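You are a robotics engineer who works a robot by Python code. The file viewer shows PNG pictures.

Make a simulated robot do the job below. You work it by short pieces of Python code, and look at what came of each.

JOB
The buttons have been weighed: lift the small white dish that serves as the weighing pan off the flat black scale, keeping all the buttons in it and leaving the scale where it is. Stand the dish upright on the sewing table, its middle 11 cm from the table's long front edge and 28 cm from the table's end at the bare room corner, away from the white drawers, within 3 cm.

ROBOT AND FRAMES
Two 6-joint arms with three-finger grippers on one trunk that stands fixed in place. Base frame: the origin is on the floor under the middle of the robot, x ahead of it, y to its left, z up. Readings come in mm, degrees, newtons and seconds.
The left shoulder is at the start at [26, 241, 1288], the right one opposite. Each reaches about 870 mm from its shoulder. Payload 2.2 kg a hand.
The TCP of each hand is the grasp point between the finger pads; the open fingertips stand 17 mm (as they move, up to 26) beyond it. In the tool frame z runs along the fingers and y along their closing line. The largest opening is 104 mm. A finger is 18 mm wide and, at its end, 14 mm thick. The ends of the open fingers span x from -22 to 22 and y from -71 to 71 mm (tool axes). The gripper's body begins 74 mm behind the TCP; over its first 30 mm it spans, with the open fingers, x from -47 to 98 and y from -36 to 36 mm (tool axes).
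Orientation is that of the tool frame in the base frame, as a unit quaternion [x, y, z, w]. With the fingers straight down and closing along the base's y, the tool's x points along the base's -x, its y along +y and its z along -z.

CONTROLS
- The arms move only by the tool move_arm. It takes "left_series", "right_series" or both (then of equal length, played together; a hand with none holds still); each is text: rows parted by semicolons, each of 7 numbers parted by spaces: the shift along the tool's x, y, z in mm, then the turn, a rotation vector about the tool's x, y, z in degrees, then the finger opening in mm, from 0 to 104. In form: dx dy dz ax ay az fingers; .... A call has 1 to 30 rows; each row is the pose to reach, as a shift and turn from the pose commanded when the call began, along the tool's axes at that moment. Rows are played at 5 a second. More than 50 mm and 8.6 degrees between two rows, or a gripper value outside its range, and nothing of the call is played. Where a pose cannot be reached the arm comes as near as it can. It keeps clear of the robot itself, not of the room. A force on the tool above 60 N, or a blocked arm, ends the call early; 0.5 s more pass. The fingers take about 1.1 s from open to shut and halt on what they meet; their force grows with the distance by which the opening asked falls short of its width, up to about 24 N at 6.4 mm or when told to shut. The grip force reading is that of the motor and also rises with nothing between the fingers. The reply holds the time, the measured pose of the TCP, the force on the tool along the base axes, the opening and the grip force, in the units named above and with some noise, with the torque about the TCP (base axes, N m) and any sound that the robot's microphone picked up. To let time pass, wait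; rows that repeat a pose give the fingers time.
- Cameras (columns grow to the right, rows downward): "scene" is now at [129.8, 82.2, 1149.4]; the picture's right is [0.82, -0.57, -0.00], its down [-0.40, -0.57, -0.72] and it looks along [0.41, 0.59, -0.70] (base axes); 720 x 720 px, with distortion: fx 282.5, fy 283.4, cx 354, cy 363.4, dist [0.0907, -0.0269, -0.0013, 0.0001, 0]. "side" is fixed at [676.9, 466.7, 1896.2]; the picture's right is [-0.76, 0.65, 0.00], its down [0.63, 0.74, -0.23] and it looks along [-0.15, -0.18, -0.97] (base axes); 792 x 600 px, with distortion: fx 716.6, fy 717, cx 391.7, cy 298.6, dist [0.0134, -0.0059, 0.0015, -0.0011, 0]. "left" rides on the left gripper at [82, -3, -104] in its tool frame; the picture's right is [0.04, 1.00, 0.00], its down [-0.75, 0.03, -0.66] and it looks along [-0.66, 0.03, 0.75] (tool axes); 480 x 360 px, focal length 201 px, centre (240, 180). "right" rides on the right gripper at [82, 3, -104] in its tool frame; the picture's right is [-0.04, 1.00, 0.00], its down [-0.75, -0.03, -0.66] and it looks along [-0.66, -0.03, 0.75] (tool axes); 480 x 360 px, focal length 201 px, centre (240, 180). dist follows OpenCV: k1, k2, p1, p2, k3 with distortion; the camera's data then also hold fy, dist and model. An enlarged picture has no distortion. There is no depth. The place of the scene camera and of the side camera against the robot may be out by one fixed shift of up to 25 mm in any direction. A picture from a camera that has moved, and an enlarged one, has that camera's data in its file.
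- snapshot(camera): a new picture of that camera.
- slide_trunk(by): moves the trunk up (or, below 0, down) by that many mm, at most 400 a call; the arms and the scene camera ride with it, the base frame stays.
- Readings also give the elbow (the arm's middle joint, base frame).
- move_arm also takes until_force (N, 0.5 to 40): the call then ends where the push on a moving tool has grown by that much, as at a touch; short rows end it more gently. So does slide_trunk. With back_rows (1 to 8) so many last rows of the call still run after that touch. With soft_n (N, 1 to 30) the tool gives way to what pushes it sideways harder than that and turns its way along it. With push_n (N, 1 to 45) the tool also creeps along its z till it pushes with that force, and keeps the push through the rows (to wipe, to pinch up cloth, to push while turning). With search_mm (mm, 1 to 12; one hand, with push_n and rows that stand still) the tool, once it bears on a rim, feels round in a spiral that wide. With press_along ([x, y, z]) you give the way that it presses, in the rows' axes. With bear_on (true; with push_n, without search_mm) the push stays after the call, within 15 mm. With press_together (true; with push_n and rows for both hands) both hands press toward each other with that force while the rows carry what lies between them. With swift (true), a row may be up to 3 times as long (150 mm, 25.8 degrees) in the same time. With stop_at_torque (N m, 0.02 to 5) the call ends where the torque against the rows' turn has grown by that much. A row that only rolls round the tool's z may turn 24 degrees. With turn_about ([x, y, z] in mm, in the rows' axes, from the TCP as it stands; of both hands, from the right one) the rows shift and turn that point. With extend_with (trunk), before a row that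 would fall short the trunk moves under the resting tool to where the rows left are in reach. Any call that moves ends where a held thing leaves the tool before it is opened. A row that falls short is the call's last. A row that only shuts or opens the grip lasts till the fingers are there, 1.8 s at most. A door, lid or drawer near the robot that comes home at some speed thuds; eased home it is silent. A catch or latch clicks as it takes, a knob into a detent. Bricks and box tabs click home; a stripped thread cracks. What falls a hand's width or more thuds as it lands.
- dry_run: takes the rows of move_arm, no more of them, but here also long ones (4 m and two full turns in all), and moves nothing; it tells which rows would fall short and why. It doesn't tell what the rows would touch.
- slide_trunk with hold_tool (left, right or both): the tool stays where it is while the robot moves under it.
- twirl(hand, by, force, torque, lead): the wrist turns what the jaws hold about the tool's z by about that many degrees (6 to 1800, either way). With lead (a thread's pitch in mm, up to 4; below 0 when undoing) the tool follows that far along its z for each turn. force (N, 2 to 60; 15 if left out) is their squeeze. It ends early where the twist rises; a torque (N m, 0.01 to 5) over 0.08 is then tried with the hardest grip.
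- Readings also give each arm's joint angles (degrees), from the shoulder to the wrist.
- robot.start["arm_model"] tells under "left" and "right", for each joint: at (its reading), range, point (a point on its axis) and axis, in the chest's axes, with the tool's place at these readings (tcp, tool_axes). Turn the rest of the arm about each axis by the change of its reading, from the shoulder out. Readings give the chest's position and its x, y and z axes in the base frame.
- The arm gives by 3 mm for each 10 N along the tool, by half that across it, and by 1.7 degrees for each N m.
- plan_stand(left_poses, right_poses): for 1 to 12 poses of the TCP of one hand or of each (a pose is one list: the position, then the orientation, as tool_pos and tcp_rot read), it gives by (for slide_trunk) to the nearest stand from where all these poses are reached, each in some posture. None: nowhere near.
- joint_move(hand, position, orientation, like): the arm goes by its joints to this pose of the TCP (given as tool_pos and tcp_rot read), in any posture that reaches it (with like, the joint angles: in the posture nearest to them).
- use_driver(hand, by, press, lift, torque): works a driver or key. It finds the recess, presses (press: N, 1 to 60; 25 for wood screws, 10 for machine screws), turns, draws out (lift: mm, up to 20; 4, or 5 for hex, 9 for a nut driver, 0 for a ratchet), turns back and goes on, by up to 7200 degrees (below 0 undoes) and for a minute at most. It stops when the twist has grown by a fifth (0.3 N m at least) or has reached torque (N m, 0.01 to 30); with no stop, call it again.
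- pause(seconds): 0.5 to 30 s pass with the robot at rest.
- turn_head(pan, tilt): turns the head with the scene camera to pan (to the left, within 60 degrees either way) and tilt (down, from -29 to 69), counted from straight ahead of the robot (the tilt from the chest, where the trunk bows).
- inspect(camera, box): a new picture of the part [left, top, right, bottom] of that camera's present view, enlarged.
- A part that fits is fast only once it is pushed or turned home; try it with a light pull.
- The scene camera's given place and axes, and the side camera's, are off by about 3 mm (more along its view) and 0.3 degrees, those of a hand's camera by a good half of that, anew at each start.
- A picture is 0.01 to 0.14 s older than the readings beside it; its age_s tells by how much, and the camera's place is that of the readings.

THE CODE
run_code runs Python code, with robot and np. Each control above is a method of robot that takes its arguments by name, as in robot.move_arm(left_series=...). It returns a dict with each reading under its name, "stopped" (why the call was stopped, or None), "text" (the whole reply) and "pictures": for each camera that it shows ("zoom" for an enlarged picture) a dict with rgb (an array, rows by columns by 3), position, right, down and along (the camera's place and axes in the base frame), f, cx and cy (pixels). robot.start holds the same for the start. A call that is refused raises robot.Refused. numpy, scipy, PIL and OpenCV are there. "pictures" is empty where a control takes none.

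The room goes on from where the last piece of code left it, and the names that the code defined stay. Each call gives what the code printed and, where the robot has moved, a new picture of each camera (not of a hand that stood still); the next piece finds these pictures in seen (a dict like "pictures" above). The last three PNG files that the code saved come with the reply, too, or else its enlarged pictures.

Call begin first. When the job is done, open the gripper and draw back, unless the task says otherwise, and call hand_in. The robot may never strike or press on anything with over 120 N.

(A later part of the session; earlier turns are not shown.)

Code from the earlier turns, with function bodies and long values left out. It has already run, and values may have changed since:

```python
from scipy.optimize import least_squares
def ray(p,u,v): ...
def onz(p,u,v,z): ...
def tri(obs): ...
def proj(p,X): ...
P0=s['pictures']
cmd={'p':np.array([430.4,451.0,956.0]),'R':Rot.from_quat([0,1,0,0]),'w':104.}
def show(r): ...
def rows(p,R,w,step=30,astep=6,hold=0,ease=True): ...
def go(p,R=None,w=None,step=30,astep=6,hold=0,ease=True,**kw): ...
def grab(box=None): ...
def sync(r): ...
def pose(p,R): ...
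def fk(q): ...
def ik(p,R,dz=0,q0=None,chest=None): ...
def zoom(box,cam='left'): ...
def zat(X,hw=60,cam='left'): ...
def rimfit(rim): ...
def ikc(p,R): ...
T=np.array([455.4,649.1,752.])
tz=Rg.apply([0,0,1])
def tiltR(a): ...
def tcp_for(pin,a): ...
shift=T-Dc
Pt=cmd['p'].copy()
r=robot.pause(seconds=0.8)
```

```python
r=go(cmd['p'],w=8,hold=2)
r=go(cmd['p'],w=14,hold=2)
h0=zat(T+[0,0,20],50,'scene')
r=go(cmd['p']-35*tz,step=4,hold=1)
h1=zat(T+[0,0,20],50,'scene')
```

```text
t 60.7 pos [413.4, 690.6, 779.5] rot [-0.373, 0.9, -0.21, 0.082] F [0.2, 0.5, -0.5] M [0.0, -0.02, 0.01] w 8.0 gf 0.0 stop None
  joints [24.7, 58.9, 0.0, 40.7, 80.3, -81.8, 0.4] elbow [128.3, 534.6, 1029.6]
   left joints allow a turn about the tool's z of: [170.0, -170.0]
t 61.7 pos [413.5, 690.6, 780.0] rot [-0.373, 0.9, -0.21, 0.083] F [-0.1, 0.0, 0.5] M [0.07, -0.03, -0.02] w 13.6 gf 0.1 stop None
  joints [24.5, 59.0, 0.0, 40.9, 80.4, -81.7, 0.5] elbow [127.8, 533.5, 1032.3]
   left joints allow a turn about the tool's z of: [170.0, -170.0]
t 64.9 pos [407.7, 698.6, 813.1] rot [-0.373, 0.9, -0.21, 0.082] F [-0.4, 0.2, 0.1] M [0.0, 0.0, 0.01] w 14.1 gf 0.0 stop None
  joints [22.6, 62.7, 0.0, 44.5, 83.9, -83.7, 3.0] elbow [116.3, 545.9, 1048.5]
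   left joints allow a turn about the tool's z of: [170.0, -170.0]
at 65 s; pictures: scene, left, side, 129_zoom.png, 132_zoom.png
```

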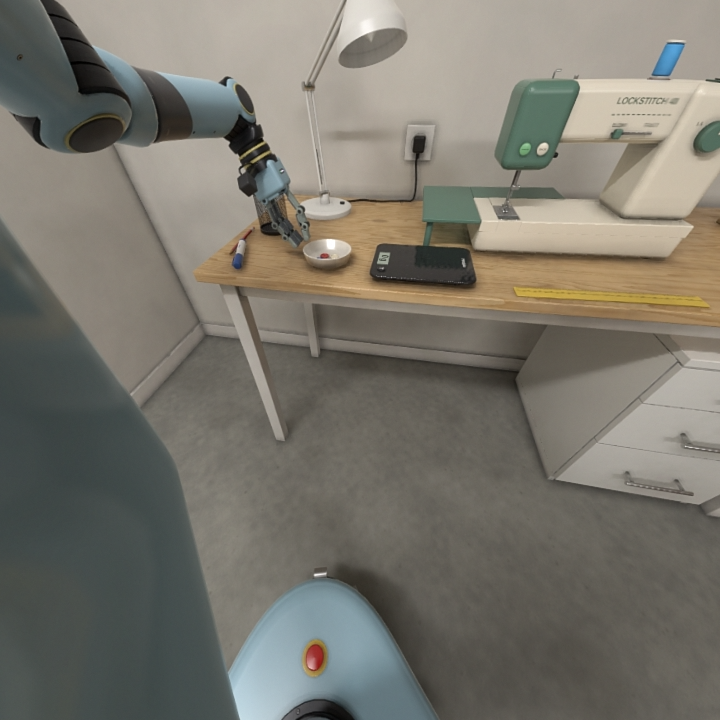

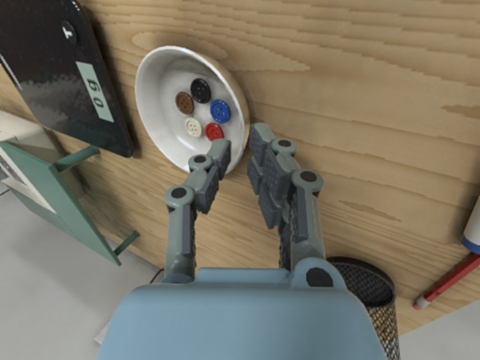

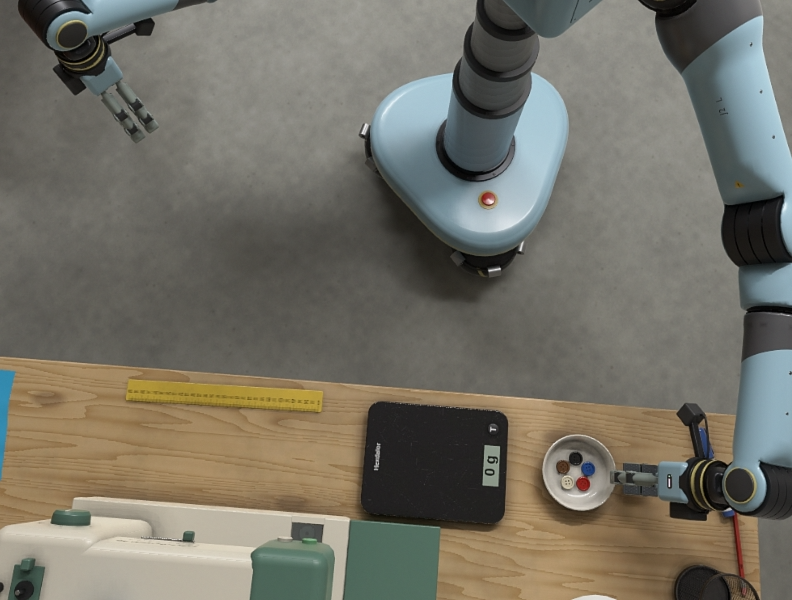

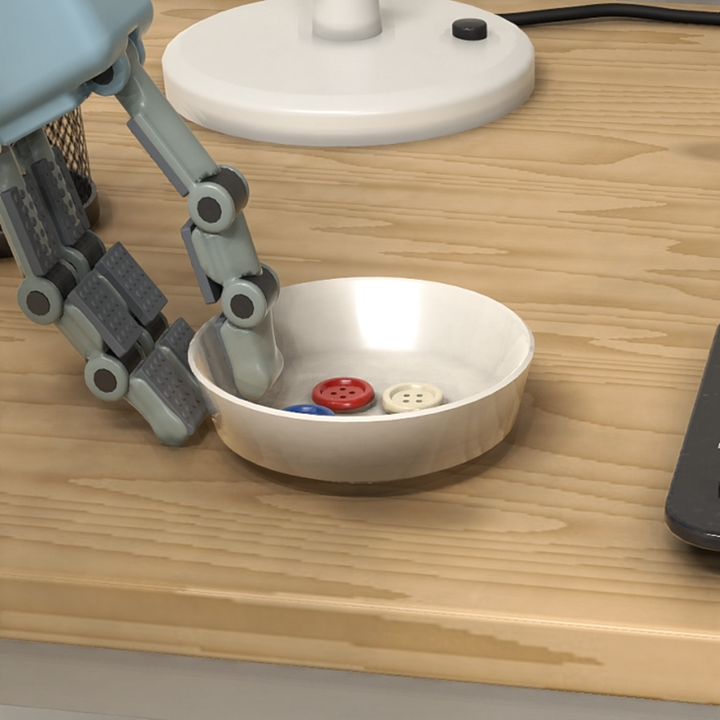

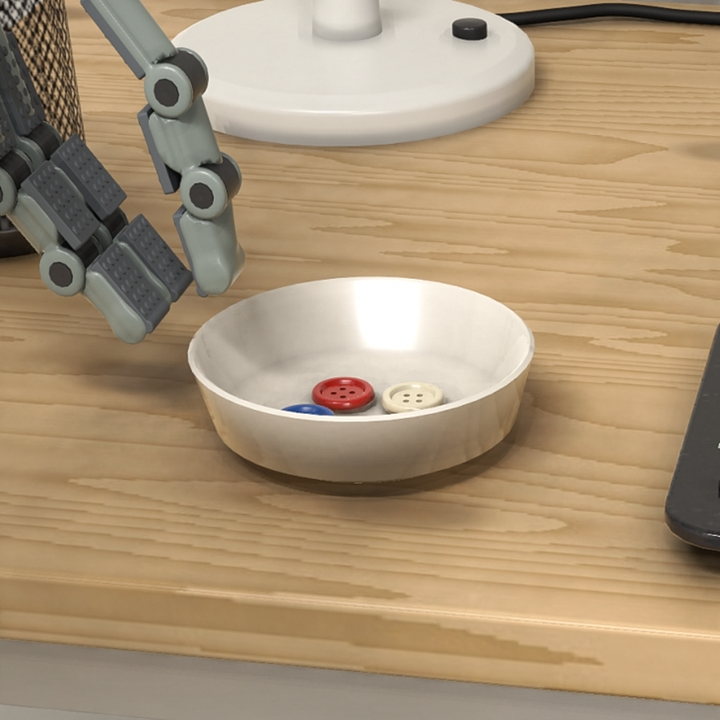

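```python
P1=cmd['p']+[0,0,65];P2=np.array([470,480,930.])
print(ikc(P1,cmd['R']),ikc(P2,tiltR(26)),ikc(P2,tiltR(35)))
r=go(P1,step=20,hold=1)
P2=np.array([470,490,900.]);print(ikc(P2,tiltR(26)))
print(robot.dry_run(left_series=rows(P2,tiltR(26),104))['text'])
r=go(P2,tiltR(26),w=104,step=25,hold=3)
m=zoom([520,380,780,577],'side');m2=zoom([340,380,540,540],'side')
```

```text
(array([ 17.3,  70.7,   0. ,  54.1,  92.2, -85. ,  10.3]), 0.0, array([  93.6,  565. , 1081.4])) (array([ 14.5,  66.7,   0. ,  97.6,  84. , -82.8,  53.1]), 0.0, array([  92.6,  556.5, 1057.3])) (array([  2.2,  77.6,   0. ,  97.4, 100.7, -63.1,  46.6]), 0.0, array([  66. ,  576.4, 1110.4]))
t 66.4 pos [407.4, 699.8, 878.3] rot [-0.374, 0.9, -0.21, 0.082] F [0.1, -0.2, 0.3] M [-0.04, -0.01, -0.02] w 14.1 gf 0.0 stop None
  joints [18.8, 70.1, 0.0, 52.8, 91.1, -86.2, 9.7] elbow [97.0, 562.6, 1080.4]
   left joints allow a turn about the tool's z of: [180.0, -160.0]
(array([ 12.3,  64.9,   0. ,  94.7,  82.5, -80.6,  49.5]), 0.0, array([  89.3,  552. , 1045.5]))
every row is in reach
t 69.9 pos [469.5, 489.7, 900.6] rot [-0.374, 0.9, -0.209, 0.082] F [0.5, -0.5, -0.9] M [0.02, 0.03, -0.01] w 103.6 gf 0.1 stop None
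  joints [12.7, 64.9, 0.0, 94.6, 82.7, -81.3, 49.7] elbow [91.4, 553.8, 1046.9]
   left joints allow a turn about the tool's z of: [220.0, -120.0]
at 70 s; pictures: scene, left, side, 137_zoom.png, 138_zoom.png
```

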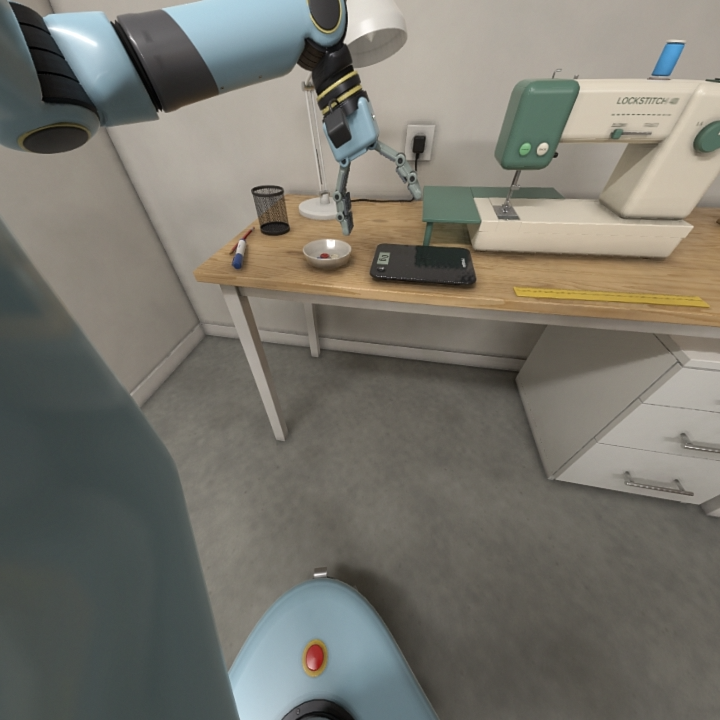

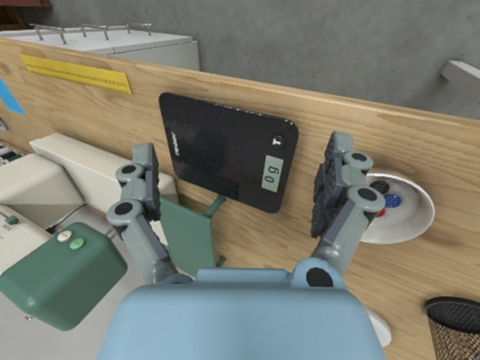

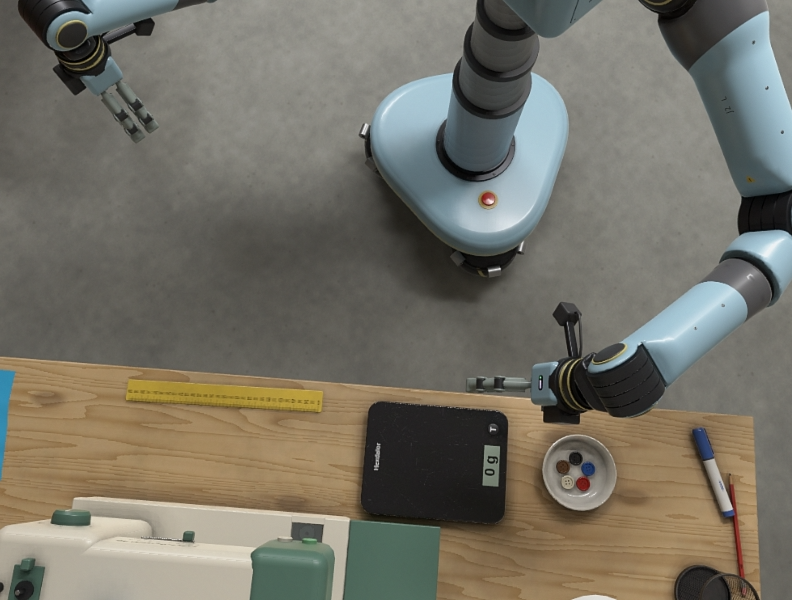

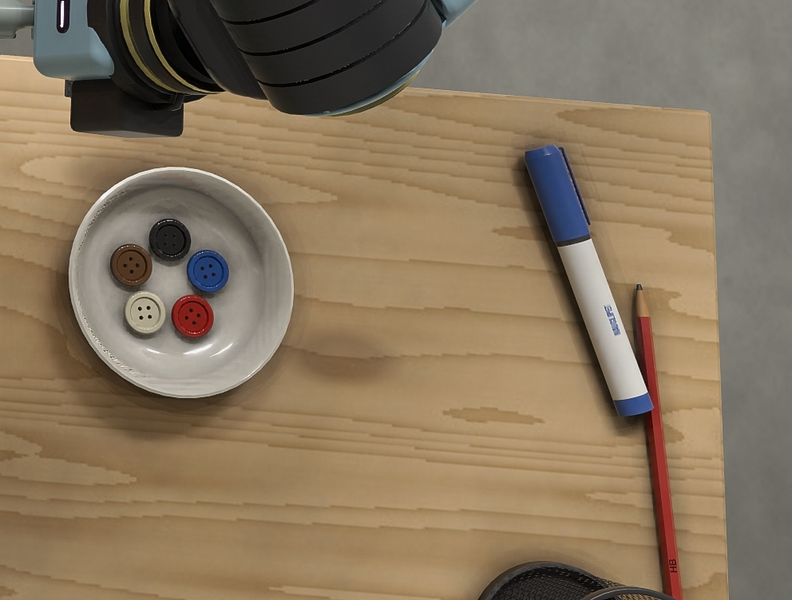

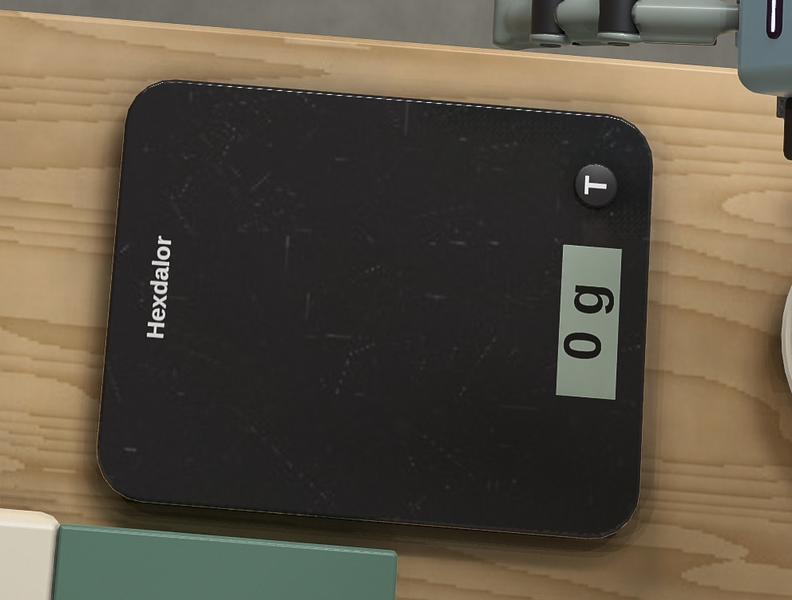

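```python
pts=[(69,272),(294,290),(170,167),(190,398),(100,195),(260,205),(100,355),(262,368)]
for zt in (745,750,755):
    P=np.array([onz(m,u,v,zt+31)[:2] for u,v in pts])
    o=least_squares(lambda x:np.linalg.norm(P-x[:2],axis=1)-x[2],[460,650,56]).x
    C=onz(m,711,112,zt)[:2];E=onz(P0['side'],0,357,zt)[:2];ee=(E-C)/np.linalg.norm(E-C);nn=np.array([-ee[1],ee[0]])
    print(zt,'radius',round(o[2],1),'from end',round((o[:2]-C)@ee,1),'from front',round((o[:2]-C)@nn,1))
```

```text
745 radius 55.9 from end 281.3 from front 107.9
750 radius 55.7 from end 280.1 from front 107.5
755 radius 55.4 from end 278.9 from front 107.0
at 70 s; pictures: none, as the robot has not moved
```

Request:
hand_in()

```text
Handed in.
```

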